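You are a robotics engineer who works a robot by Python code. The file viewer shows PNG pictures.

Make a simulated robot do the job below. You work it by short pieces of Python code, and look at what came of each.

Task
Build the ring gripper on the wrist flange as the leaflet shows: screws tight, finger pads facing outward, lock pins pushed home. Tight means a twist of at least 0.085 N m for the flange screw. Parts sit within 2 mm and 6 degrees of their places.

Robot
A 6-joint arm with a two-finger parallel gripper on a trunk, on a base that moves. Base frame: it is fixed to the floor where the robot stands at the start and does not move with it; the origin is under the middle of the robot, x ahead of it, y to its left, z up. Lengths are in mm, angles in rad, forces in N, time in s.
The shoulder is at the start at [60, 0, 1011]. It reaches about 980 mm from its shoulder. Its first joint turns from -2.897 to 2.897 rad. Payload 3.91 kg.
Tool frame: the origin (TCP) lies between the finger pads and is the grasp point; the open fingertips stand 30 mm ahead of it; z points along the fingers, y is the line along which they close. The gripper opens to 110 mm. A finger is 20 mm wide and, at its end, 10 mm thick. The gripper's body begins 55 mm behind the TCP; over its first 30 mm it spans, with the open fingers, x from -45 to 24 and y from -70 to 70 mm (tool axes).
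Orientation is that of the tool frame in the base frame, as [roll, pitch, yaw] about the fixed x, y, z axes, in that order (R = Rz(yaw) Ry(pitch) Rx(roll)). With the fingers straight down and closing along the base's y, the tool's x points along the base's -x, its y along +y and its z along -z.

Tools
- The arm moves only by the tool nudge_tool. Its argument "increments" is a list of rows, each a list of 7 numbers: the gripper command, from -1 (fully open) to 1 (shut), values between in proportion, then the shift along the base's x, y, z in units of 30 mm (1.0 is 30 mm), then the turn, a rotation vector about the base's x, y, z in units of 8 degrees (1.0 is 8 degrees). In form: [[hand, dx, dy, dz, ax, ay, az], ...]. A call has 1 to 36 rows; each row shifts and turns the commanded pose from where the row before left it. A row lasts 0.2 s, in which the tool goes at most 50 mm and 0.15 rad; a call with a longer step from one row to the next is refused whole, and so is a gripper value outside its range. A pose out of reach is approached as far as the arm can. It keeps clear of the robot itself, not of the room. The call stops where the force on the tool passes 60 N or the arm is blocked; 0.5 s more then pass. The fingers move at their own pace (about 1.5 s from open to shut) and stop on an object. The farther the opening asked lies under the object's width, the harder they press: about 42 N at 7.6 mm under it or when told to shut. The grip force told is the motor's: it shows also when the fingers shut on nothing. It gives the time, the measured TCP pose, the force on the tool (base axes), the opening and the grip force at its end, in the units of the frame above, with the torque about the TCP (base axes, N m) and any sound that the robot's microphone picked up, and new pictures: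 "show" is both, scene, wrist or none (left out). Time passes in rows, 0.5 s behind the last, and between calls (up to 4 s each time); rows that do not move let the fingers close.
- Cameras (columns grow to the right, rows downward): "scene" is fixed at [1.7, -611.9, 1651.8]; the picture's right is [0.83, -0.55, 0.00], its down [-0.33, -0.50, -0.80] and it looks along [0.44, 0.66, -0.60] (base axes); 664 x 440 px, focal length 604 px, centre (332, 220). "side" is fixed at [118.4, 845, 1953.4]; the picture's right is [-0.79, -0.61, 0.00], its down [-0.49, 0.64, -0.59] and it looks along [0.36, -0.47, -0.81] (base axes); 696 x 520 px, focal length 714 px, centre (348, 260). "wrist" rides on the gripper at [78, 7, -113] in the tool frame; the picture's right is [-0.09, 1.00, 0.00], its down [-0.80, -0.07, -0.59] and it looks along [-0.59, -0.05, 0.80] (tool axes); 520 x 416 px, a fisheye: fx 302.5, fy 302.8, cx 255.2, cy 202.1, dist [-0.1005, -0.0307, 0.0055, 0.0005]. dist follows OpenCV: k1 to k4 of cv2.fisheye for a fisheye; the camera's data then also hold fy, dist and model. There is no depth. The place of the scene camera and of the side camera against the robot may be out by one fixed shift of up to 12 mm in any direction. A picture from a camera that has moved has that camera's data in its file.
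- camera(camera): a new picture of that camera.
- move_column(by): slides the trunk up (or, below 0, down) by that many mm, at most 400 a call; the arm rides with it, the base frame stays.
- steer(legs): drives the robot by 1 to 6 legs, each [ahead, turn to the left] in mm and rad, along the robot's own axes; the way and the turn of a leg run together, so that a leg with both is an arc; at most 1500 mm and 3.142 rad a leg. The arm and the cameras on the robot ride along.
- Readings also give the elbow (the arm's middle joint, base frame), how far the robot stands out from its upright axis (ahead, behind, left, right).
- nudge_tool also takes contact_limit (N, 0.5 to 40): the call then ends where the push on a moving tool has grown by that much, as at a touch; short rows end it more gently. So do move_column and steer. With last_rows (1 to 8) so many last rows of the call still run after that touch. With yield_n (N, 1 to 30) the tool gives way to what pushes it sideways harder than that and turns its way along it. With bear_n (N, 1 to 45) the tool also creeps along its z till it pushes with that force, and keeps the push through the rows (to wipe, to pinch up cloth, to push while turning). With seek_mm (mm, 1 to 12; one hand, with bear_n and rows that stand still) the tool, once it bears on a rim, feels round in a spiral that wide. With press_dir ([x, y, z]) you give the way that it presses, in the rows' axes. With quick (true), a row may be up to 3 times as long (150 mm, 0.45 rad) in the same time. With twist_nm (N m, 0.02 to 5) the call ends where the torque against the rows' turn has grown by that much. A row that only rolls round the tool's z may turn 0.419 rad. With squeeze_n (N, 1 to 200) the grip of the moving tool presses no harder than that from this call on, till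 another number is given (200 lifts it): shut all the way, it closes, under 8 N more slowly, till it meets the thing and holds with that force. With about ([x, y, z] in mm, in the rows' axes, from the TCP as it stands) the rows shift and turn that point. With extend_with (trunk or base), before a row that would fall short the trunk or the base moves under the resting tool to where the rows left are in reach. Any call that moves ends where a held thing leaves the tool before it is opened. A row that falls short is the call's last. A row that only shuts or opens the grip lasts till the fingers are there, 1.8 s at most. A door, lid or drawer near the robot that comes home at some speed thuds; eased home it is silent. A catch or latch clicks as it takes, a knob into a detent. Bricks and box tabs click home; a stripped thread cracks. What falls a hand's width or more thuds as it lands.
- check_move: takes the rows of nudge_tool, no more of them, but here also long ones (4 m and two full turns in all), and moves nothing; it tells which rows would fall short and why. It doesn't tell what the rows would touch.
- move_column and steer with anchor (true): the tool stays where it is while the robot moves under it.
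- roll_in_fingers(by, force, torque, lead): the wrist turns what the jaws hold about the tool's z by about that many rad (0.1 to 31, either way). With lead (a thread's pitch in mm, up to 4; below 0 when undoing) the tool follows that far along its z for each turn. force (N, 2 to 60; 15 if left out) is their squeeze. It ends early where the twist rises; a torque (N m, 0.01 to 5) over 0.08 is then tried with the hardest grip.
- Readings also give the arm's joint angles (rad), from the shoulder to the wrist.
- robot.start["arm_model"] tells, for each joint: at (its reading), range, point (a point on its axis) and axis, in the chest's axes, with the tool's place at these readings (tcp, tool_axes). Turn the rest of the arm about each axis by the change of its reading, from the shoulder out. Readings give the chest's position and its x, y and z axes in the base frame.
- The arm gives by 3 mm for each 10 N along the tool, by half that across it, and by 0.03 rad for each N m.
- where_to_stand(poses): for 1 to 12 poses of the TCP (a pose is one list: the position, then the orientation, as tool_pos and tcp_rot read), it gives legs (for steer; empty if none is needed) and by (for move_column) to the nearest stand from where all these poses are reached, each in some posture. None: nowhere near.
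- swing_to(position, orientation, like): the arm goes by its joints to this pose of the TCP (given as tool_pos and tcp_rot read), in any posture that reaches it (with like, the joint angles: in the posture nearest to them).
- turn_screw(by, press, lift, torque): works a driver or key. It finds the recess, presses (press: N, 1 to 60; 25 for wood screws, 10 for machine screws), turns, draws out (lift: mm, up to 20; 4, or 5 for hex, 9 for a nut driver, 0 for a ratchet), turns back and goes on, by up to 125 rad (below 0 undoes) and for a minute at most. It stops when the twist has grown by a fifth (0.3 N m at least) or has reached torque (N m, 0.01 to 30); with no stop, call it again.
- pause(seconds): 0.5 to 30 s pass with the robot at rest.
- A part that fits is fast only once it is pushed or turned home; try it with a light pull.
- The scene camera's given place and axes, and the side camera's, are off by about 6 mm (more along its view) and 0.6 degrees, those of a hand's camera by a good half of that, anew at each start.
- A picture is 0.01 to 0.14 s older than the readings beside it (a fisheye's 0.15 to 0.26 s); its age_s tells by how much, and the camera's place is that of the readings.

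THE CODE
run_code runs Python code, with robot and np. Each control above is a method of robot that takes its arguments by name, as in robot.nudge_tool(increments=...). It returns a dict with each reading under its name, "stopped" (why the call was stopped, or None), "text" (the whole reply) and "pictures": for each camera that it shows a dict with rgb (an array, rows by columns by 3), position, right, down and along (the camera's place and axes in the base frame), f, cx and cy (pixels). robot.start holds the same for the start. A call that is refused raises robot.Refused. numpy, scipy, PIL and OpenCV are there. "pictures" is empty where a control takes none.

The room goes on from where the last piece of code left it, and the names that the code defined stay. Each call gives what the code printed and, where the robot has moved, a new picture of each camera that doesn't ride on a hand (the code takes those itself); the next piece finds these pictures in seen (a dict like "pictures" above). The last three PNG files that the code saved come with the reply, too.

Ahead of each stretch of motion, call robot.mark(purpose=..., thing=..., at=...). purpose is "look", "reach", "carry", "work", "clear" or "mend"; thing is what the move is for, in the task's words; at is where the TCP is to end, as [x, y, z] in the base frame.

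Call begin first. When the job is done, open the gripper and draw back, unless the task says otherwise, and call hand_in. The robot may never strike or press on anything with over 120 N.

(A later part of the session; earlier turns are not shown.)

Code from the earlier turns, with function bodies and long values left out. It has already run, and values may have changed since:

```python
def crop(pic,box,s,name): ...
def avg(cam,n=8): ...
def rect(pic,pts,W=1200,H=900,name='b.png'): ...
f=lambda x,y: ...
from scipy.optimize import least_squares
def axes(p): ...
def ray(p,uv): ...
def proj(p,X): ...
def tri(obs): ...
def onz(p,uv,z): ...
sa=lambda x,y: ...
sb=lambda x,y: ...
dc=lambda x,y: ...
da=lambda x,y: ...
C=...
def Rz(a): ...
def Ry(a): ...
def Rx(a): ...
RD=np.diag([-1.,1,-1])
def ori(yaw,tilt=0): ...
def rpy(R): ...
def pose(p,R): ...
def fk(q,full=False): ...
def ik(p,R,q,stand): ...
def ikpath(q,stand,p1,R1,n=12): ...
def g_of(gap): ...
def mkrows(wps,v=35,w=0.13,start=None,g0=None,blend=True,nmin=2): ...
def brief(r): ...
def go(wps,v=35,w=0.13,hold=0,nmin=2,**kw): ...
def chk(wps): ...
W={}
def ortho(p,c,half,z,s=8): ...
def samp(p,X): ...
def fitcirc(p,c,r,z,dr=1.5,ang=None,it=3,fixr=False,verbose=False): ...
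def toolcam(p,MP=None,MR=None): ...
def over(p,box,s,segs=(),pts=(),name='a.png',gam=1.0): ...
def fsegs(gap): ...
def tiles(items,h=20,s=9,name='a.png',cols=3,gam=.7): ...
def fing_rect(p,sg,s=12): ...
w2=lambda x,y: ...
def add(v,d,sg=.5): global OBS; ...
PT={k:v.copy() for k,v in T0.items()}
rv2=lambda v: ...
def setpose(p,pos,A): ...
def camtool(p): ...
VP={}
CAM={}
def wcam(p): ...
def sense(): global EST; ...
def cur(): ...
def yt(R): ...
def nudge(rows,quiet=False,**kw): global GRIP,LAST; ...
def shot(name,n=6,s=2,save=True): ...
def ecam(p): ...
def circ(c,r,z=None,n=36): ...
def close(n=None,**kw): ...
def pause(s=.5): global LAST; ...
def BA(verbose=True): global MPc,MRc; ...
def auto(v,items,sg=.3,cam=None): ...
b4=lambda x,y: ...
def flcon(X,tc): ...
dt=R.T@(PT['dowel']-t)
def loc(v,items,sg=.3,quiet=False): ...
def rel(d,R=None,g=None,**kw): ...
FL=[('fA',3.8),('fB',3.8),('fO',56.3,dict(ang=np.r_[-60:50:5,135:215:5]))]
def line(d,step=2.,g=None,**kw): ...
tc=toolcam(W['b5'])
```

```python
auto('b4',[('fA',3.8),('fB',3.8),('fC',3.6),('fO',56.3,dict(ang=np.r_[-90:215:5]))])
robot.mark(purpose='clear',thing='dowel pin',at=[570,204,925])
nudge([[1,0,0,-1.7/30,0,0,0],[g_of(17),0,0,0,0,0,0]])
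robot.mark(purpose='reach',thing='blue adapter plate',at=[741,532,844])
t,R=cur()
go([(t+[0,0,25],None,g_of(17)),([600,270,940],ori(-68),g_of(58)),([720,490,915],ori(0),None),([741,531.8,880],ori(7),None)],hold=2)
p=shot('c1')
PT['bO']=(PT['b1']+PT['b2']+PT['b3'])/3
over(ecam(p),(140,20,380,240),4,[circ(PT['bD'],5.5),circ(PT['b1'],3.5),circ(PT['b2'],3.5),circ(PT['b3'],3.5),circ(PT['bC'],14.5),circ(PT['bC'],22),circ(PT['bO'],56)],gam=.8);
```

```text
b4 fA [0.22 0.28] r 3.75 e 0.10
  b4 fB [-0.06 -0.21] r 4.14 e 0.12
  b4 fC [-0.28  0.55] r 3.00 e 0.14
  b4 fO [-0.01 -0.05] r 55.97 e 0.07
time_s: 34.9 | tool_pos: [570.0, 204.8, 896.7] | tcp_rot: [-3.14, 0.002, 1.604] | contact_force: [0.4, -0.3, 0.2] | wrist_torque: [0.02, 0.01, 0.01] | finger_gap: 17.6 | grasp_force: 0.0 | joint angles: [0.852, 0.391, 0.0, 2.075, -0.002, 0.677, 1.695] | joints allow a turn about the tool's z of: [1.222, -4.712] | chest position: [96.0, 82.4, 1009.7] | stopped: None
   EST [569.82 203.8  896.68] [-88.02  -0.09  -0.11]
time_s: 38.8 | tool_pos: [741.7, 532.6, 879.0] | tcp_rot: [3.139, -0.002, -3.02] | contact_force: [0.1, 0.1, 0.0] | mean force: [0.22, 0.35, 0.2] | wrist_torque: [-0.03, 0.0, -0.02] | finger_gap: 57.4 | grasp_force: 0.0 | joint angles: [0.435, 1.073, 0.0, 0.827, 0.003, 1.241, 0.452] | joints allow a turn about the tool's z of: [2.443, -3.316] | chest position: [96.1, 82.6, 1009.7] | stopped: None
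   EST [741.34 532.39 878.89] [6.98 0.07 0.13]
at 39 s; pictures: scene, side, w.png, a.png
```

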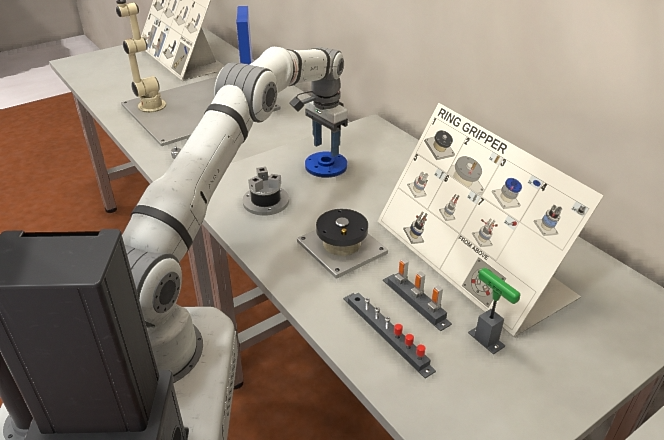

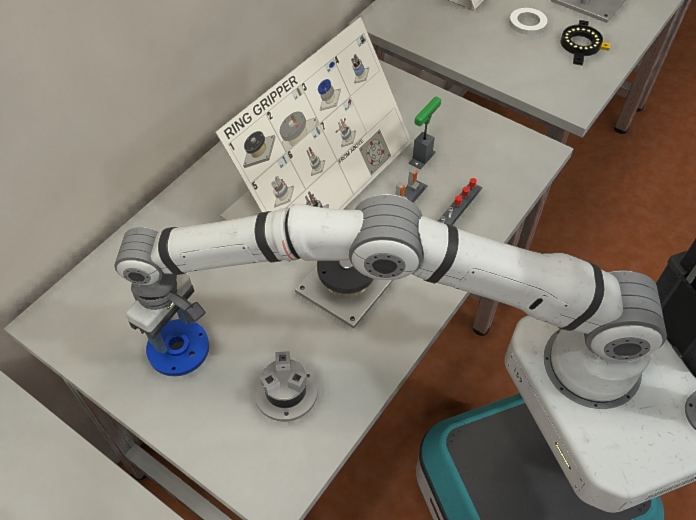

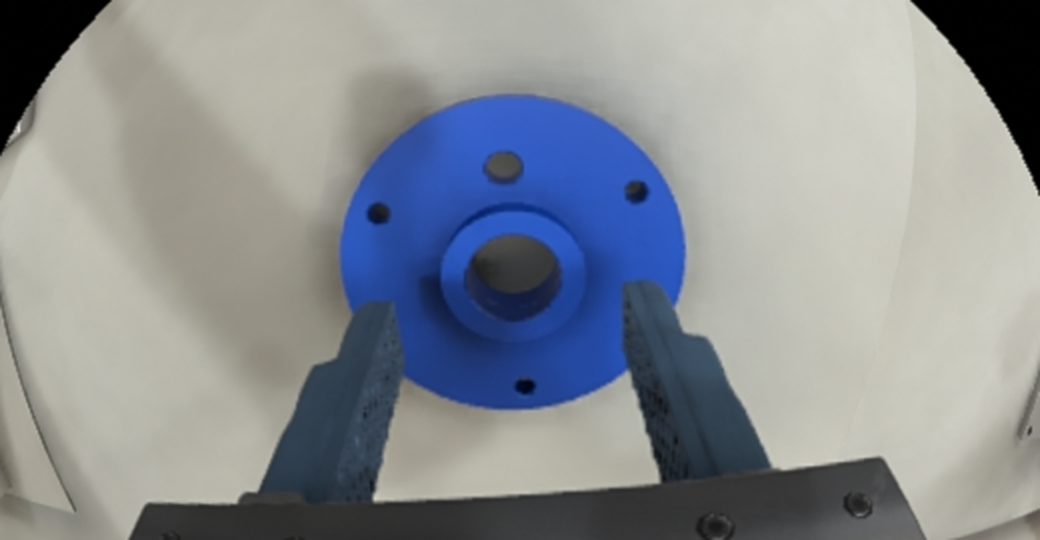

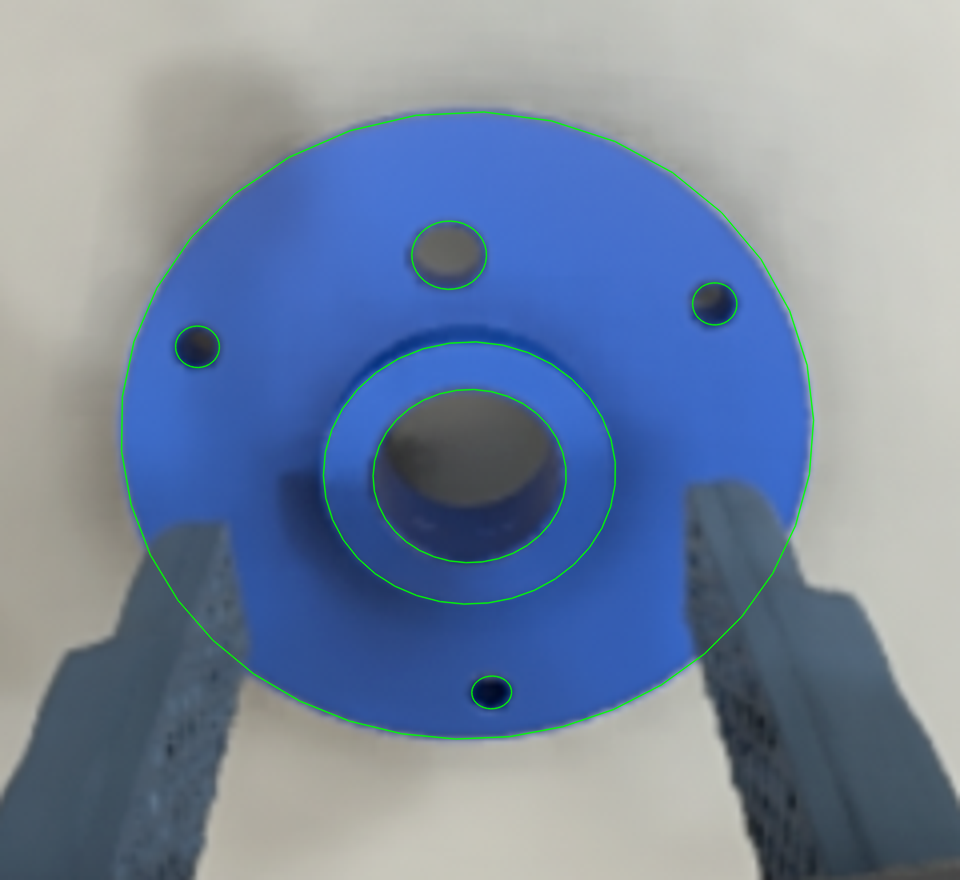

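```python
auto('c1',[('b1',3.6),('b2',3.6),('b3',3.6),('bD',5.8),('bC',14.6)])
BA()
for k in ['b1','b2','b3','bD','bC','fO','fD']: print(k,PT[k])
bO=(PT['b1']+PT['b2']+PT['b3'])/3;print(bO)
ang=lambda v:np.degrees(np.arctan2(v[1],v[0]))
print([ang(PT[k]-bO) for k in('b1','b2','b3','bD')],[ang(PT[k]-PT['fO']) for k in('fA','fB','fC','fD')])
t,R=VP['c1']
rel([bO[0]-t[0],bO[1]-t[1],bO[2]+31.6-t[2]],R=ori(7),v=15,contact_limit=6)
close(200)
p=shot('c2')
cam=ecam(p);H={}
for k,r in [('b1',3.6),('b2',3.6),('b3',3.6),('bD',5.8),('bC',14.6)]:
    X,rr,e=fitcirc(cam,PT[k],r,PT[k][2]);H[k]=p['est'][1].T@(X-p['est'][0]);print(k,X-PT[k],rr,e,H[k])
```

```text
c1 b1 [ 0.13 -0.09] r 3.57 e 0.07
  c1 b2 [ 0.12 -0.2 ] r 3.38 e 0.15
  c1 b3 [ 0.12 -0.31] r 3.73 e 0.14
  c1 bD [ 0.02 -0.21] r 5.65 e 0.20
  c1 bC [-0.46 -0.26] r 14.31 e 0.11
cost 35.9 mount [-0.89 -0.91  4.92 -3.    7.68 -0.18 10.37 14.91] [  75.89    5.53 -108.21]
D [-7.54 -1.19  0.48  2.19  0.93  2.83] rms 0.17 []
S [-2.01  3.94 -0.05  0.17 -0.02 -0.42] rms 0.11 []
a1 [-1.09  0.79  0.43  0.73  0.07  3.45] rms 0.33 []
a2 [ 0.76 -0.27  1.54  1.48 -2.03 -2.27] rms 0.16 []
a3 [ 0.5  -0.07  0.07 -0.23  1.08 -1.7 ] rms 0.18 []
a4 [-0.2  -0.01  0.16  0.01  0.08 -0.08] rms 0.17 []
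b1 [ 0.4  -0.16 -0.23 -0.32 -0.28  0.32] rms 0.27 [('fB', [0.7, -0.2])]
b4 [-0.19  0.18 -0.01 -0.39 -0.29 -0.03] rms 0.31 []
c1 [ 0.03 -0.02  0.03 -0.03  0.06  0.01] rms 0.05 []
b1 [723.29 491.35 812.28]
b2 [786.86 539.68 812.25]
b3 [713.41 570.04 812.25]
bD [708.24 529.51 812.33]
bC [740.76 533.72 821.87]
fO [585.5  233.23 866.01]
fD [569.85 204.2  865.72]
[741.19 533.69 812.26]
[np.float64(-112.913057791434), np.float64(7.468560686134013), np.float64(127.38146748641213), np.float64(-172.76372028909893)] [np.float64(61.70179475574307), np.float64(-178.15755510197198), np.float64(-58.17408418701571), np.float64(-118.33978852398225)]
time_s: 40.7 | tool_pos: [741.5, 534.4, 844.7] | tcp_rot: [3.139, -0.002, -3.02] | contact_force: [-0.1, -0.4, -0.3] | wrist_torque: [0.0, 0.03, -0.02] | finger_gap: 57.4 | grasp_force: 0.1 | joint angles: [0.433, 1.11, 0.0, 0.848, 0.003, 1.183, 0.452] | joints allow a turn about the tool's z of: [2.443, -3.316] | chest position: [96.1, 82.5, 1009.7] | stopped: None
   EST [741.05 533.09 845.02] [7.01 0.07 0.11]
time_s: 42.3 | tool_pos: [741.3, 534.3, 845.1] | tcp_rot: [-3.139, 0.002, -3.018] | contact_force: [-0.6, 0.6, 0.4] | mean force: [-0.21, -0.02, 0.17] | wrist_torque: [0.02, 0.07, 0.0] | finger_gap: 43.2 | grasp_force: 41.9 | joint angles: [0.431, 1.112, 0.0, 0.848, -0.003, 1.182, 0.457] | joints allow a turn about the tool's z of: [2.443, -3.316] | chest position: [96.2, 82.6, 1009.7] | stopped: None
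   EST [740.83 533.97 844.82] [ 7.03 -0.13 -0.17]
b1 [-0.38 -0.07  0.  ] 3.7030257380461635 0.10931348327875934 [ 23.08 -40.07  32.6 ]
b2 [-0.41  0.09  0.  ] 3.406229639074999 0.11765768664214823 [-45.92   0.26  32.67]
b3 [-0.88  0.54  0.  ] 3.652791264335115 0.07814427157148925 [23.67 39.89 32.4 ]
bD [-0.57  0.1   0.  ] 5.601522704266033 0.08354214787755421 [33.51 -0.17 32.42]
bC [-0.56  0.2   0.  ] 14.252108000393397 0.14408643385362993 [ 0.68  0.09 22.95]
at 42 s; pictures: scene, side, w.png
```

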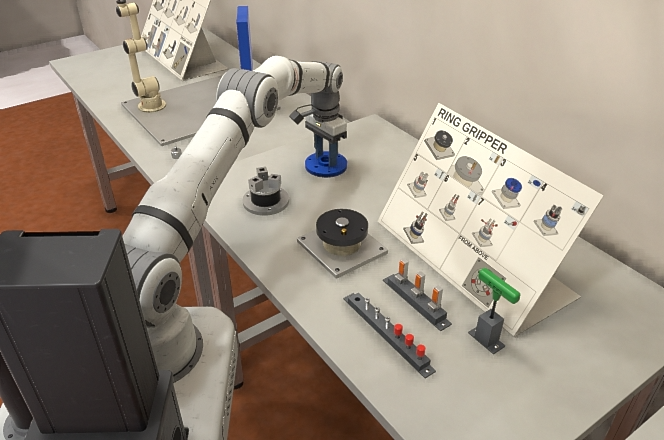

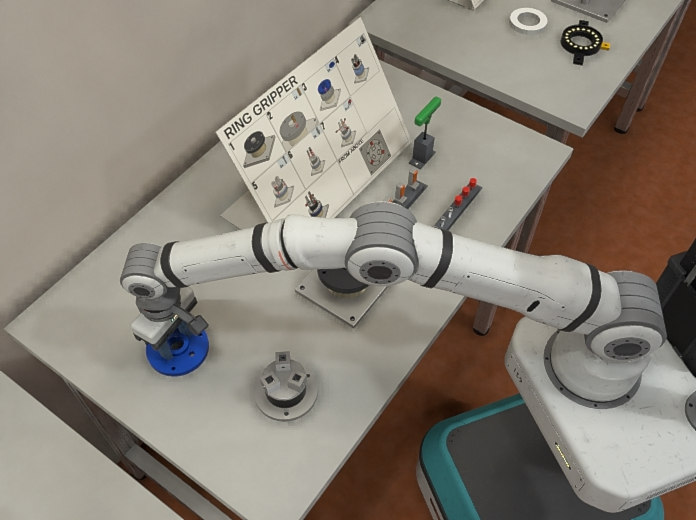

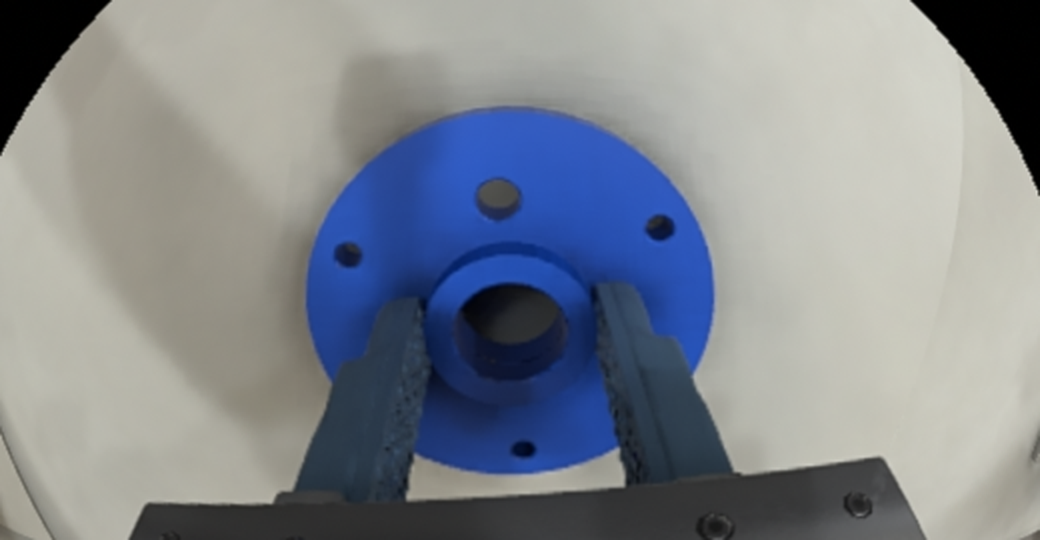

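```python
fO=PT['fO'].copy();Rg=ori(61.4);tg=fO-Rg@[.28,.03,0]
robot.mark(purpose='carry',thing='blue adapter plate',at=[tg[0],tg[1],910])
t,R=cur()
go([(t+[0,0,20],None,None),([715,485,915],ori(16),None),([612,285,945],ori(54),None),([tg[0],tg[1],930],Rg,None)],v=30,hold=2)
p=shot('c3')
tc=toolcam(p)
for k,r in [('b1',3.6),('b2',3.6),('b3',3.6),('bD',5.8),('bC',14.6)]:
    X,rr,e=fitcirc(tc,H[k],r,H[k][2]);print(k,X-H[k],rr,e)
over(ecam(p),(110,20,410,250),3.5,[circ(PT['fD'],4.3,875.8),circ(PT['fO'],56)],[PT['pl%d'%i] for i in (1,2,3,4)]+[PT['r1'],PT['r2']],gam=.7);
```

```text
time_s: 45.8 | tool_pos: [586.5, 233.7, 929.9] | tcp_rot: [3.14, -0.005, -2.071] | contact_force: [-0.3, -0.2, -3.8] | mean force: [-0.26, -0.07, -3.59] | wrist_torque: [-0.03, 0.01, -0.03] | finger_gap: 43.2 | grasp_force: 42.1 | joint angles: [0.796, 0.375, 0.0, 1.979, -0.003, 0.792, -0.857] | joints allow a turn about the tool's z of: [3.84, -2.094] | chest position: [96.3, 82.6, 1009.7] | stopped: None
   EST [586.63 233.35 930.17] [61.41  0.3   0.09]
b1 [-0.14  0.1   0.  ] 3.5102160983695594 0.06984537013554272
b2 [-0.48  0.15  0.  ] 3.6002420921046614 0.07921717074382945
b3 [-0.45 -0.21  0.  ] 3.9414984489548455 0.07376462718792598
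bD [-0.29  0.05  0.  ] 5.412065974445665 0.07558674758733641
bC [-0.45  0.1   0.  ] 14.498397763902767 0.11574410660098644
at 46 s; pictures: scene, side, w.png, a.png
```

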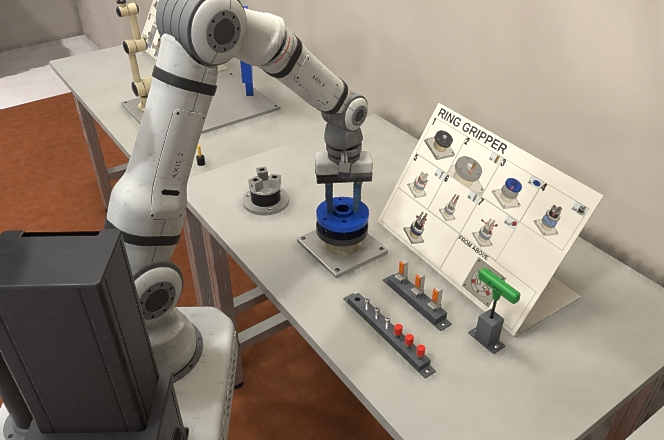

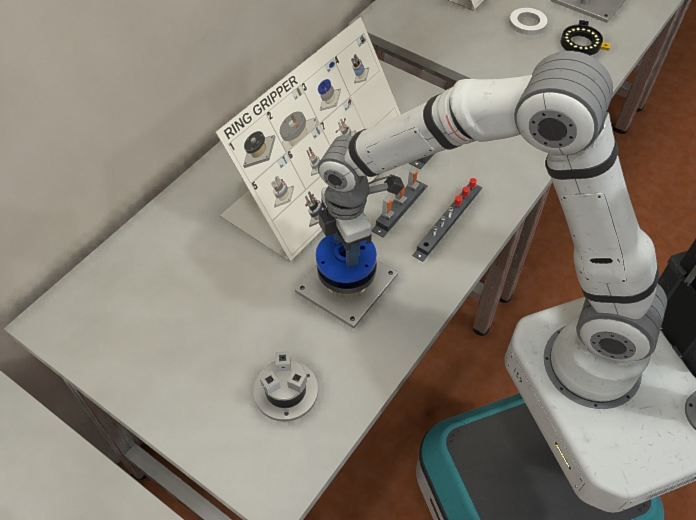

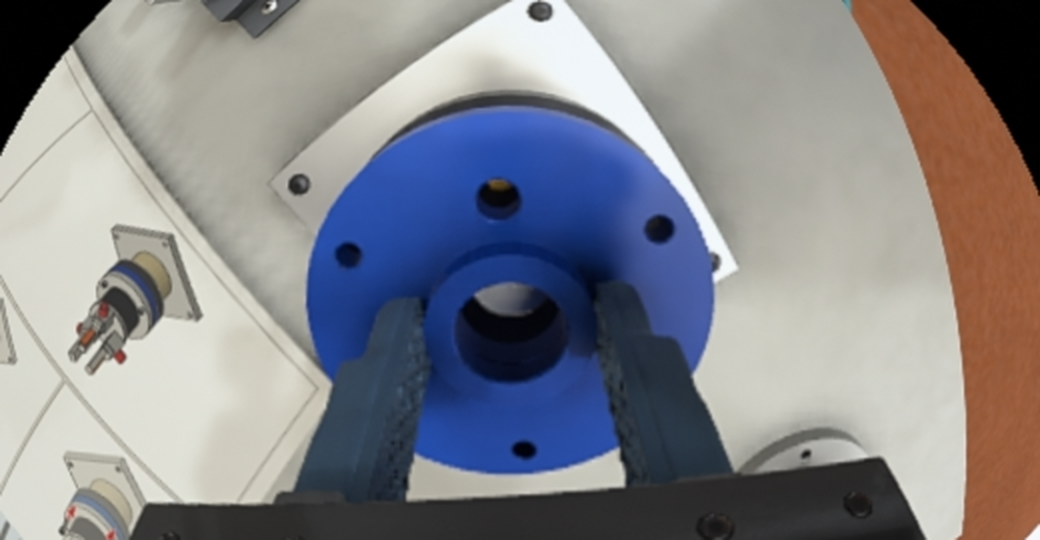

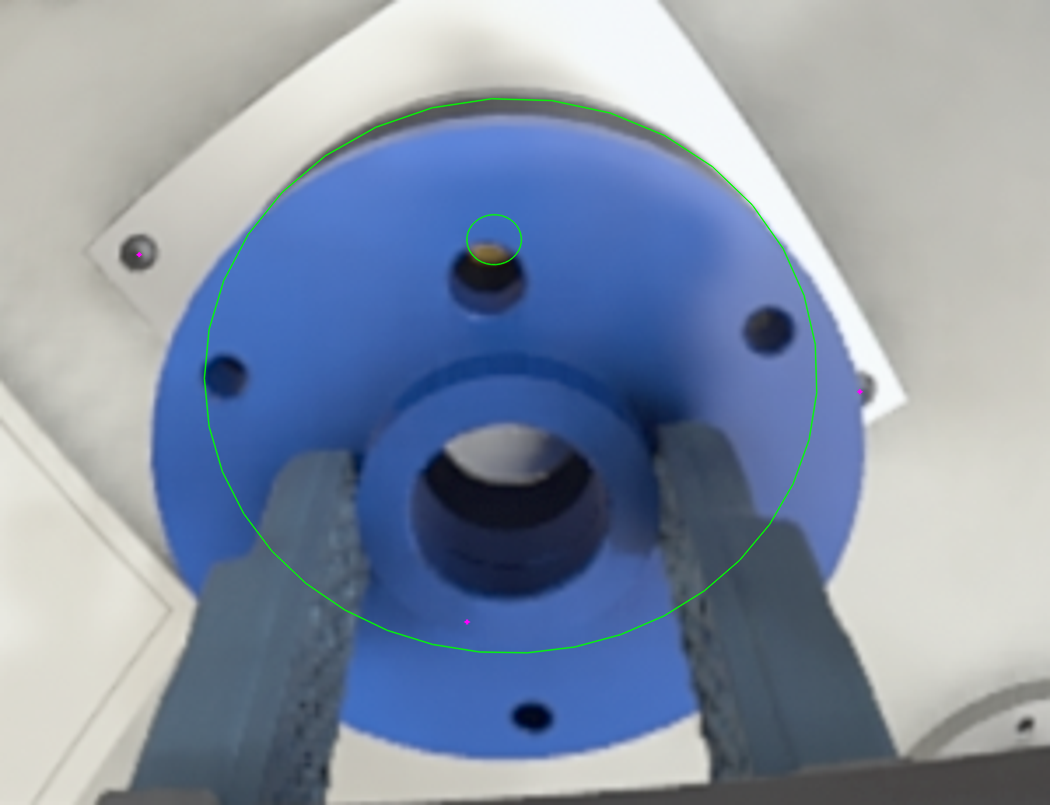

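```python
auto('c3',[('pl2',4.7),('pl3',4.7)])
add('c3',{'r2':w2(269,6)},.7)
auto('b1',[('pl1',4.7),('pl2',4.7)]);auto('b4',[('pl1',4.7)]);auto('a1',[('pl1',4.7),('pl4',4.7)]);auto('a2',[('pl2',4.7),('pl3',4.7)]);auto('a3',[('pl3',4.7)]);auto('a4',[('pl3',4.7)])
BA()
t,R=VP['c3'];hc=np.array([0.05,.03,44.5]);e=PT['fO']-(t+R@hc);print(t,yt(R),PT['fO'],e, PT['fD']-(t+R@[33.2,-.15,44.5]))
```

```text
c3 pl2 [ 0.3  -0.64] r 4.58 e 0.08
  c3 pl3 [-0.13 -0.47] r 4.76 e 0.09
  b1 pl1 [0.16 0.01] r 4.70 e 0.07
  b1 pl2 [-0.05 -0.03] r 4.72 e 0.08
  b4 pl1 [ 0.23 -0.15] r 4.67 e 0.06
  a1 pl1 [0.32 0.12] r 4.66 e 0.07
  a1 pl4 [0.4  0.05] r 4.83 e 0.16
  a2 pl2 [ 0.11 -0.23] r 4.72 e 0.07
  a2 pl3 [ 0.07 -0.05] r 4.86 e 0.08
  a3 pl3 [-0.21 -0.33] r 4.86 e 0.10
  a4 pl3 [-0.32 -0.31] r 4.94 e 0.10
cost 37.2 mount [-0.9  -0.94  5.11 -2.95  7.78  0.02 10.32 14.85] [  75.8     5.51 -108.03]
D [-8.01 -0.56  0.71  1.95  0.74  2.72] rms 0.17 []
S [-2.55  2.95 -0.12  0.21 -0.24 -0.39] rms 0.11 []
a1 [-1.21  0.64  0.32  0.44  0.74  3.89] rms 0.34 []
a2 [ 0.79 -0.39  1.37  1.09 -1.23 -2.18] rms 0.15 []
a3 [ 0.47 -0.17  0.01 -0.08  1.23 -1.23] rms 0.19 []
a4 [-0.24 -0.03  0.17  0.03  0.1   0.01] rms 0.16 []
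b1 [ 0.47 -0.23 -0.3  -0.39 -0.42  0.37] rms 0.28 [('fB', [0.6, -0.2])]
b4 [-0.14  0.15 -0.02 -0.31 -0.28 -0.1 ] rms 0.27 []
c1 [ 0.04 -0.03 -0.   -0.03  0.07  0.01] rms 0.05 []
c3 [-0.06  0.12  0.11  0.07  0.02 -0.05] rms 0.23 []
[586.57 233.47 930.28] [61.41  0.3   0.09] [585.6  232.98 865.45] [ -0.74  -0.3  -20.33] [ -0.72  -0.19 -20.77]
at 46 s; pictures: none, as the robot has not moved
```

```python
def servo(tR,tgt,Rt,g=None,**kw):
    """move so that a tool whose true pose is tR ends at tgt,Rt"""
    t0,R0=cur();return go([(t0+np.array(tgt)-tR[0],Rt@tR[1].T@R0,g)],**kw)
Rg=Rz(61.4)@Ry(-.1)@Rx(-.1)@RD;tg=PT['fO']-Rg@hc;tg[2]=922.5
servo(VP['c3'],tg,Rg,v=6,hold=2)
shot('c4',save=False);PL=[('pl2',4.7),('pl3',4.7)];t,R=loc('c4',PL);e=PT['fO']-(t+R@hc);print(e)
if np.hypot(*e[:2])<1.0:
    line([0,0,-15],1.5,first=[e[0],e[1],0],contact_limit=8,hold=2)
    shot('c5');t,R=loc('c5',PL)
```

```text
time_s: 46.9 | tool_pos: [586.1, 233.0, 921.9] | tcp_rot: [3.141, 0.004, -2.069] | contact_force: [-0.2, 0.2, -2.4] | mean force: [-0.21, 0.27, -3.5] | wrist_torque: [-0.01, 0.0, -0.03] | finger_gap: 43.2 | grasp_force: 41.6 | joint angles: [0.798, 0.382, 0.0, 1.993, 0.005, 0.764, -0.864] | joints allow a turn about the tool's z of: [3.84, -2.094] | chest position: [96.1, 82.4, 1009.7] | stopped: None
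   EST [585.64 232.31 921.88] [61.38 -0.22  0.  ]
loc [584.97 232.58 922.03] [61.37 -0.21  0.03] d [-0.67  0.27  0.15  0.16  0.48 -0.28] res [0.3, 0.1]
[  0.63   0.27 -12.07]
time_s: 50.0 | tool_pos: [585.5, 233.2, 910.2] | tcp_rot: [-3.14, 0.006, -2.07] | contact_force: [0.4, -0.3, -3.3] | mean force: [-0.73, -0.1, 2.7] | wrist_torque: [-0.11, -0.03, -0.03] | finger_gap: 43.2 | grasp_force: 41.8 | joint angles: [0.798, 0.401, 0.0, 2.005, 0.003, 0.731, -0.862] | joints allow a turn about the tool's z of: [3.84, -2.094] | chest position: [96.0, 82.3, 1009.7] | stopped in row 12: the force on the tool changed by as much as was asked; the commanded pose now lies on the row's line, as far along as the tool got | stopped: stopped in row 12: the force on the tool changed by as much as was asked; the commanded pose now lies on the row's line, as far along as the tool got
   EST [585.06 232.21 909.73] [61.41 -0.29 -0.15]
loc [585.31 232.33 910.2 ] [61.41 -0.29 -0.17] d [ 0.24  0.12  0.47 -0.12 -0.37  0.09] res [0.2, 0.3]
at 50 s; pictures: scene, side, w.png
```

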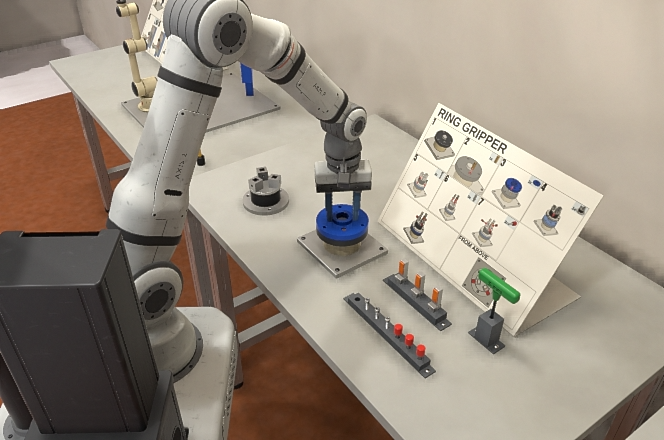

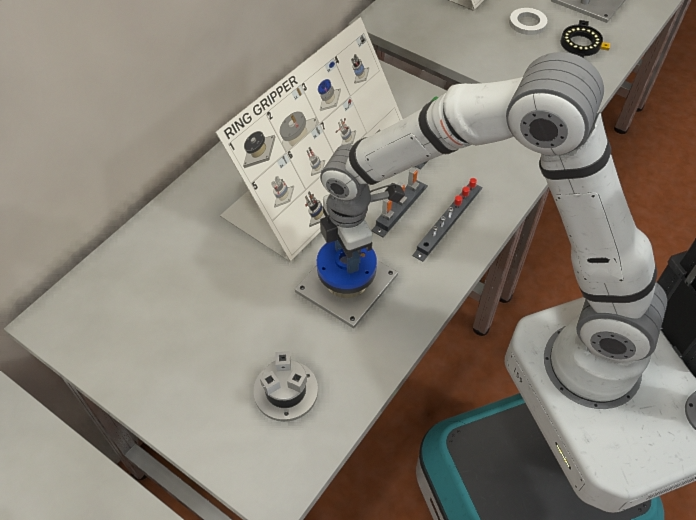

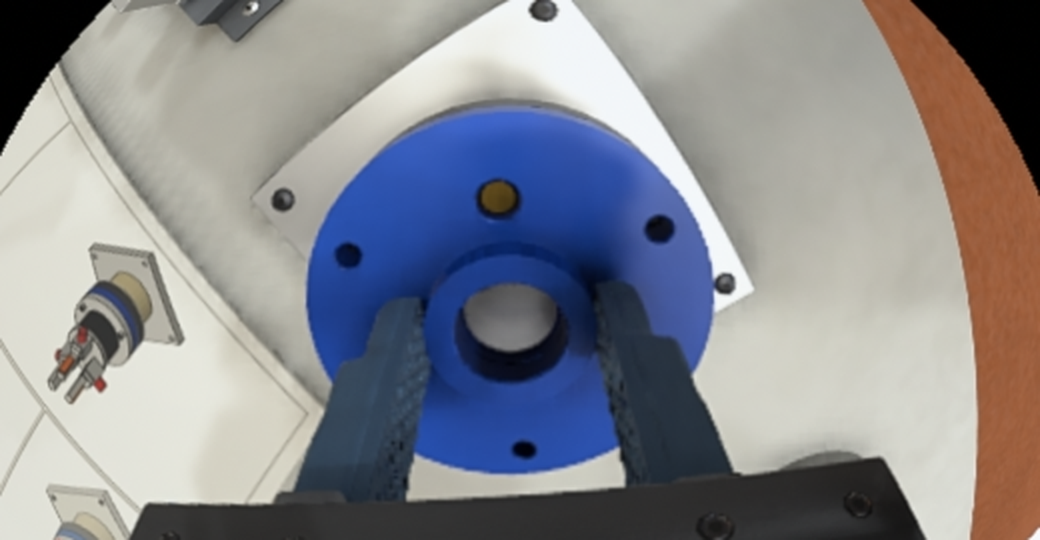

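```python
sC=(PT['s1']+PT['s2']+PT['s3'])/3;print(sC,[ang(PT[k]-sC) for k in('s1','s2','s3','h1','h2')],[np.hypot(*(PT[k]-sC)[:2]) for k in('s1','s2','s3','h1','h2')],PT['h1'])
robot.mark(purpose='clear',thing='blue adapter plate',at=[585,233,935])
nudge([[1,0,0,-1/30,0,0,0],[g_of(54),0,0,0,0,0,0]])
p=shot('c6',save=False);t,R=loc('c6',PL+[('pl1',4.7)])
for k,r in [('fO',14.4),('fA',3.6),('fB',3.6),('fC',3.6),('fD',5.6)]:
    X,rr,e=fitcirc(CAM['c6'],PT[k],r,887.3 if k=='fO' else 877.6);print(k,(X-PT[k])[:2],rr,e)
robot.mark(purpose='reach',thing='gripper body',at=[sC[0],sC[1],855])
t,R=cur()
go([(t+[0,0,22],None,g_of(54)),([572,290,945],ori(50),g_of(95)),([sC[0],sC[1],922],ori(12),None)],hold=2)
p=shot('d1')
over(ecam(p),(130,30,390,250),4,[circ(sC,56,PT['h1'][2]),circ(PT['h1'],3.6),circ(PT['h2'],3.6)],[PT['s%d'%i] for i in (1,2,3)],gam=.9);
```

```text
[530.51 478.67 876.45] [np.float64(-47.44869647579205), np.float64(71.4130022825189), np.float64(-167.80308598952956), np.float64(-108.3445366731119), np.float64(131.78167019143365)] [np.float64(25.91729008844334), np.float64(26.032307474474703), np.float64(26.42060275541547), np.float64(45.894367710977576), np.float64(46.291625262462524)] [516.06 435.11 810.64]
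time_s: 51.2 | tool_pos: [585.5, 233.6, 909.6] | tcp_rot: [-3.14, 0.006, -2.07] | contact_force: [-0.5, 0.2, -0.1] | wrist_torque: [0.0, 0.0, -0.02] | finger_gap: 54.2 | grasp_force: 0.1 | joint angles: [0.798, 0.405, 0.0, 2.005, 0.003, 0.728, -0.862] | joints allow a turn about the tool's z of: [3.84, -2.094] | chest position: [96.0, 82.4, 1009.7] | stopped: None
   EST [585.66 232.19 908.72] [61.36 -0.26 -0.14]
loc [585.71 232.58 908.86] [61.34 -0.27 -0.15] d [ 0.05  0.39  0.14  0.13 -0.14 -0.4 ] res [0.3, 0.2, 0.2]
fO [-0.17 -0.82] 14.2883113423609 0.1377884642558966
fA [ 0.02 -0.41] 3.5329319672933224 0.15018017800187972
fB [ 0.5  -0.14] 3.942152297319241 0.07401260139432951
fC [-0.07 -0.59] 3.5419253299744287 0.07772237262025264
fD [ 0.07 -0.72] 5.3304021587460015 0.07534954837325947
time_s: 53.7 | tool_pos: [529.1, 479.1, 921.0] | tcp_rot: [-3.136, 0.0, -2.926] | contact_force: [0.4, 0.0, 1.4] | mean force: [-0.13, 0.38, 0.32] | wrist_torque: [0.01, -0.02, 0.03] | finger_gap: 95.6 | grasp_force: 0.0 | joint angles: [0.298, 0.508, 0.0, 1.782, -0.007, 0.852, 0.499] | joints allow a turn about the tool's z of: [2.443, -3.491] | chest position: [95.9, 82.4, 1009.7] | stopped: None
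   EST [529.63 479.08 921.03] [12.36 -0.06 -0.31]
at 54 s; pictures: scene, side, w.png, a.png
```

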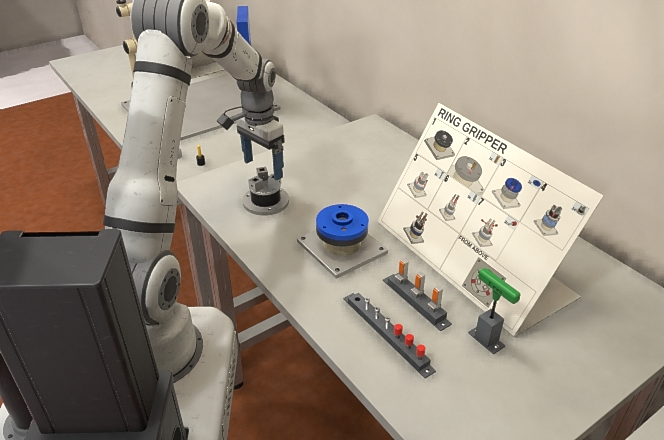

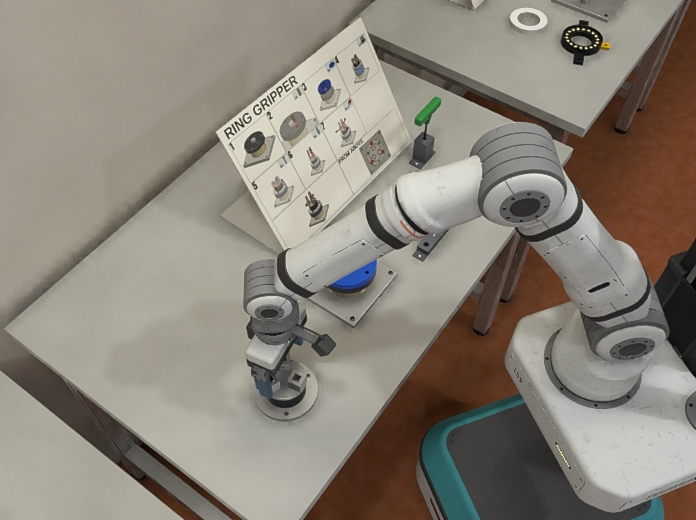

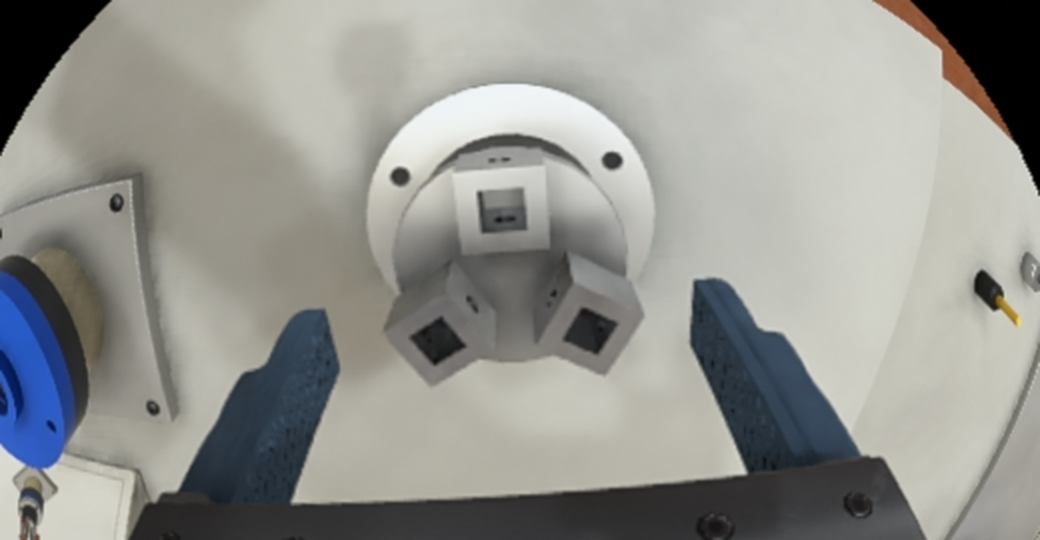

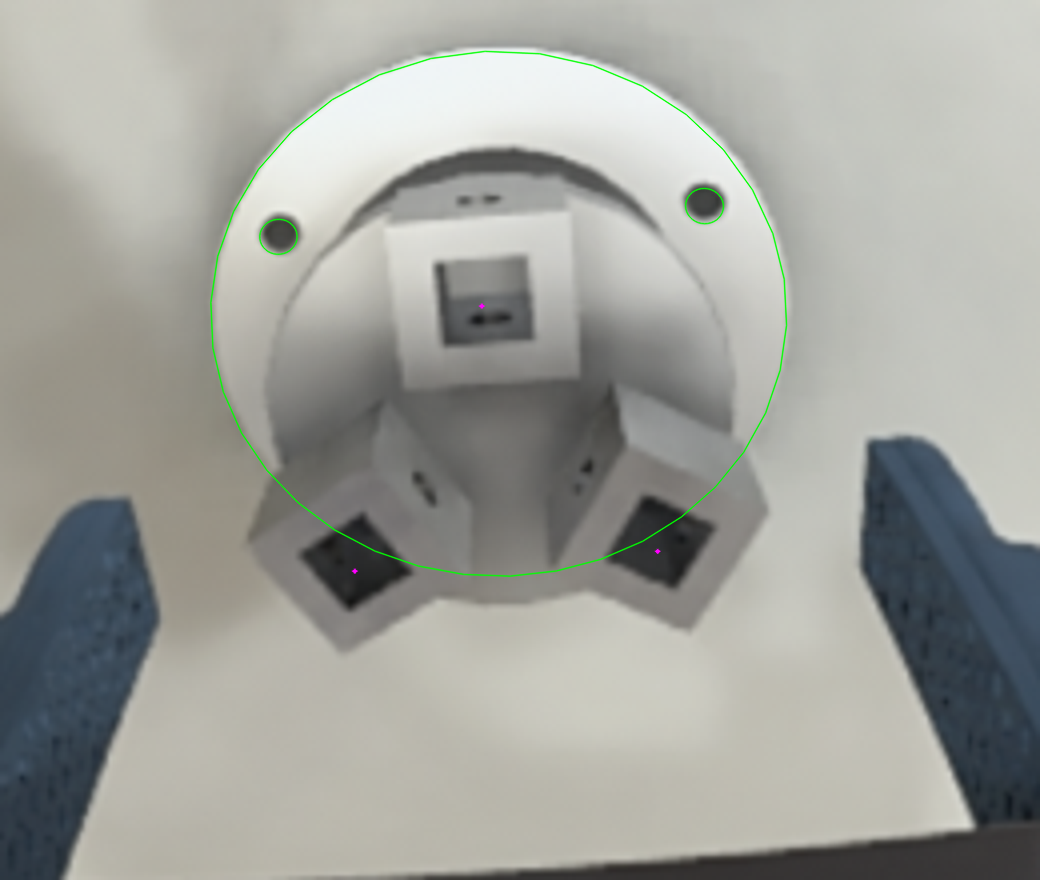

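```python
d4=lambda x,y:np.array((130+x/4-.5,30+y/4-.5))
add('d1',{'s3':d4(484.7,301),'s1':d4(356,563.5),'s2':d4(660,543.3)},.4)
auto('d1',[('h1',3.7),('h2',3.7),('pl1',4.7),('pl4',4.7)])
BA()
sC=(PT['s1']+PT['s2']+PT['s3'])/3;print(sC,[ang(PT[k]-sC) for k in('s1','s2','s3','h1','h2')],[np.hypot(*(PT[k]-sC)[:2]) for k in('s1','s2','s3','h1','h2')],PT['h1'],PT['h2'])
# (socket, radial sign, tangential sign, kind, uv)
ob=[(0,1,1,'t',(384,226)),(0,1,-1,'t',(570,210)),(0,-1,1,'t',(404,389)),(0,-1,-1,'t',(580,377)),
(0,1,1,'h',(434,262)),(0,1,-1,'h',(527,255)),(0,-1,1,'h',(443,346)),(0,-1,-1,'h',(534,339)),(0,1,1,'b',(395,190)),(0,1,-1,'b',(565,176)),
(1,1,-1,'t',(248,541)),(1,1,1,'t',(343,654)),(1,1,-1,'h',(300,556)),(1,-1,-1,'h',(362,512)),(1,-1,1,'h',(412,571)),(1,1,1,'h',(350,612)),(1,-1,-1,'b',(385,402)),(1,-1,1,'b',(470,500)),
(2,1,1,'t',(769,512)),(2,1,-1,'t',(691,631)),(2,-1,1,'t',(628,443)),(2,-1,-1,'t',(553,567)),(2,-1,1,'h',(644,494)),(2,1,1,'h',(715,527)),(2,1,-1,'h',(675,590)),(2,-1,-1,'h',(606,559)),(2,-1,1,'b',(614,383)),(2,-1,-1,'b',(549,494)),
(0,1,0,'p',(479,200)),(0,-1,0,'q',(490,318)),(1,-1,0,'p',(424,488)),(2,-1,0,'p',(584,476))]
def bpt(x,k,sr,st,kind):
    cx,cy,yw,rs,a,b,zt,zc,zp=x;h=b if kind in'hq' else a;z={'t':zt,'h':zt,'b':zc,'p':zp,'q':zp}[kind]
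    return np.array([cx,cy,z])+Rz(yw+120*k)@[rs+sr*h,st*h,0]
def res(x):
    o=[(proj(CAM['d1'],bpt(x,*o[:4]))-d4(*o[4]))/.5 for o in ob]
    for k,n in enumerate(('s3','s1','s2')):
        o+=[(proj(CAM['S'],bpt(x,k,0,0,'t'))-C[n][0])/.3,(proj(CAM['D'],bpt(x,k,0,0,'t'))-C[n][1])/.3]
    o+=[(proj(CAM['S'],bpt(x,0,1,0,'p'))-sa(133,274))/.3,(proj(CAM['S'],bpt(x,2,-1,0,'p'))-sa(202,219))/.3,(proj(CAM['D'],bpt(x,1,-1,0,'p'))-dc(667,640))/.3]
    for n,a in(('h1',60),('h2',-60)): o.append((np.array([x[0],x[1],0])+Rz(x[2]+a)@[46.1,0,0]-PT[n])[:2]/.15)
    return np.concatenate(o)
s=least_squares(res,[sC[0],sC[1],192,26,11,5.5,876.5,854,866],loss='soft_l1');BM=s.x;print(BM,np.abs(s.fun).max(),np.sqrt((s.fun**2).mean()))
print(fitcirc(CAM['d1'],BM[:2],37,BM[7],ang=np.r_[110:165:4,220:275:4,0:25:4]))
print(fitcirc(CAM['d1'],BM[:2],37,PT['h1'][2],ang=np.r_[165:220:4],fixr=True))
crop(W['d1'],(205,55,305,145),10,'a.png')
```

```text
d1 h1 [-0.79  0.46] r 3.76 e 0.07
  d1 h2 [-0.97 -0.23] r 3.72 e 0.07
  d1 pl1 [-0.73  0.84] r 4.82 e 0.14
  d1 pl4 [-0.26  0.17] r 4.89 e 0.15
cost 39.8 mount [-0.96 -0.86  5.24 -2.28  8.12 -0.08 10.28 14.8 ] [  75.67    5.44 -107.98]
D [-11.13   0.08   0.     1.42  -1.17   3.56] rms 0.17 []
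S [-3.94  2.86  0.79 -1.12 -1.39 -0.08] rms 0.12 []
a1 [-1.53  0.73  0.26 -0.49 -0.29  4.07] rms 0.35 []
a2 [ 0.74 -0.51  1.31  1.03 -1.23 -2.01] rms 0.14 []
a3 [ 0.43 -0.27 -0.09 -0.22  1.3  -1.12] rms 0.18 []
a4 [-0.29 -0.09  0.09 -0.06  0.21  0.04] rms 0.15 []
b1 [ 0.4  -0.21 -0.32 -0.36 -0.47  0.41] rms 0.28 []
b4 [-0.2   0.2  -0.07 -0.32 -0.26 -0.05] rms 0.28 []
c1 [-0.1   0.14 -0.08  0.06  0.13  0.03] rms 0.05 []
c3 [-0.08  0.08  0.12  0.02  0.03 -0.05] rms 0.23 []
d1 [ 0.33 -0.12  0.21 -0.01  0.14 -0.11] rms 0.11 []
[530.13 478.75 875.74] [np.float64(-47.674651146892536), np.float64(71.72970627665597), np.float64(-167.8823678004627), np.float64(-108.1895284626335), np.float64(131.9661418555099)] [np.float64(25.988521999178285), np.float64(26.036326954334196), np.float64(26.246297819276542), np.float64(45.771288797382596), np.float64(46.17744720920255)] [515.84 435.27 809.87] [499.25 513.09 809.67]
[530.1  478.8  192.05  26.08  11.92   6.09 875.5  851.48 864.27] 3.526813896263036 0.9833855438848632
(array([530.12, 479.29, 851.48]), np.float64(37.65176604863488), np.float64(0.16315297158129044))
(array([531.51, 479.2 , 809.87]), 37, np.float64(0.07082680087615971))
at 54 s; pictures: a.png
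```

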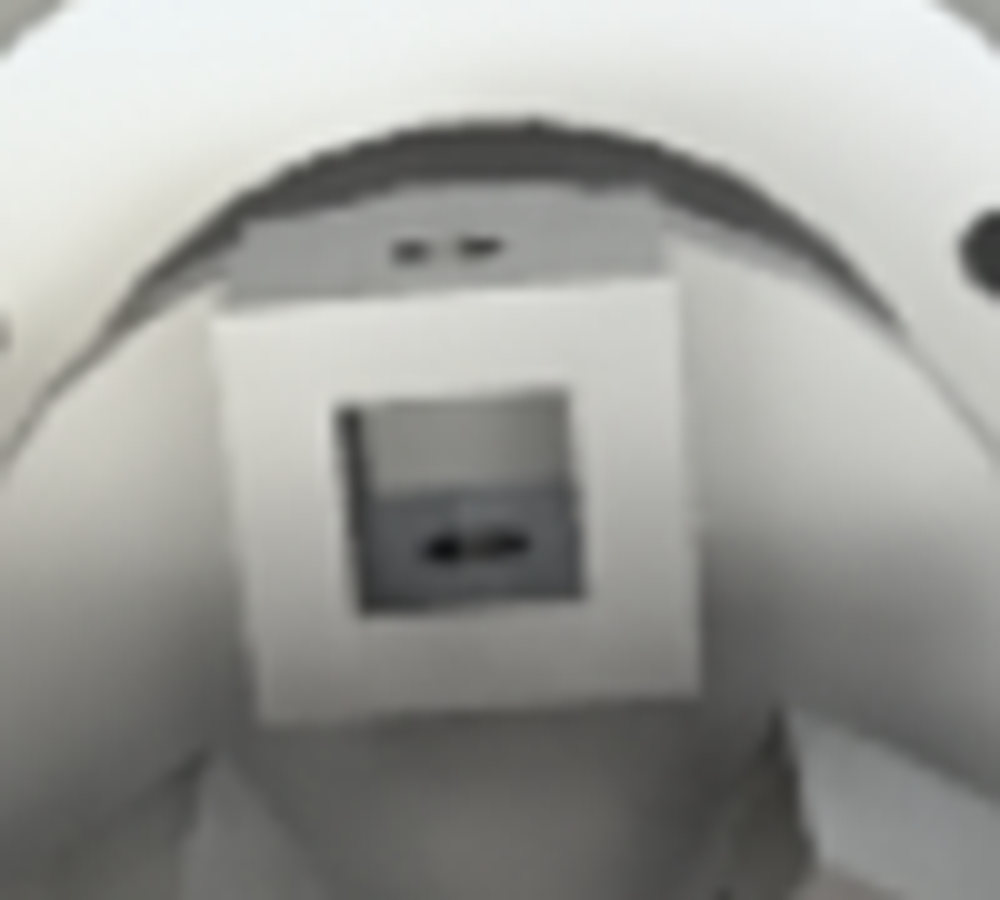

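```python
Rg=ori(12.05);tg=np.array([BM[0],BM[1],866])+Rg@[-4,0,0]
servo(VP['d1'],tg,Rg,v=18,hold=2)
shot('d2',save=False);HL=[('h1',3.7),('h2',3.7)];t,R=loc('d2',HL)
close(200)
p=shot('d3');t,R=loc('d3',HL)
def bsegs(x):
    S=[]
    for k in range(3):
        for kind in 'th': S.append([bpt(x,k,a,b,kind) for a,b in((1,1),(1,-1),(-1,-1),(-1,1),(1,1))])
    return S
def vcirc(c,yw,r,n=24):
    a=np.linspace(0,2*np.pi,n+1);return np.array(c)+np.stack([0*a,r*np.cos(a),r*np.sin(a)],1)@Rz(yw).T
over(CAM['d3'],(130,50,390,270),4,bsegs(BM)+[circ(PT['h1'],3.6),circ(PT['h2'],3.6),vcirc(bpt(BM,0,1,0,'p'),BM[2],3.2)],gam=.9);
```

```text
time_s: 55.2 | tool_pos: [535.3, 479.4, 866.0] | tcp_rot: [3.135, 0.001, -2.936] | contact_force: [0.5, -0.1, -0.3] | mean force: [0.25, -0.31, -0.29] | wrist_torque: [0.01, -0.03, 0.01] | finger_gap: 95.6 | grasp_force: 0.2 | joint angles: [0.309, 0.599, 0.0, 1.806, 0.01, 0.733, 0.487] | joints allow a turn about the tool's z of: [2.443, -3.491] | chest position: [95.9, 82.4, 1009.7] | stopped: None
   EST [534.68 478.8  865.89] [11.78  0.01  0.39]
loc [534.88 479.06 865.84] [11.8  -0.    0.39] d [ 0.2   0.26 -0.06  0.07 -0.11  0.19] res [0.2, 0.1]
time_s: 56.4 | tool_pos: [535.5, 479.8, 865.8] | tcp_rot: [3.135, 0.001, -2.936] | contact_force: [-0.6, 0.8, 0.2] | mean force: [-0.26, -0.09, 0.61] | wrist_torque: [-0.16, 0.11, -0.02] | finger_gap: 77.5 | grasp_force: 41.9 | joint angles: [0.309, 0.599, 0.0, 1.806, 0.009, 0.733, 0.487] | joints allow a turn about the tool's z of: [2.443, -3.491] | chest position: [96.0, 82.5, 1009.7] | stopped: None
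   EST [534.89 479.06 865.7 ] [11.77 -0.01  0.38]
loc [535.   479.81 865.81] [11.8  -0.01  0.38] d [ 0.11  0.75  0.11  0.12 -0.05  0.52] res [0.3, 0.3]
at 56 s; pictures: scene, side, w.png, a.png
```

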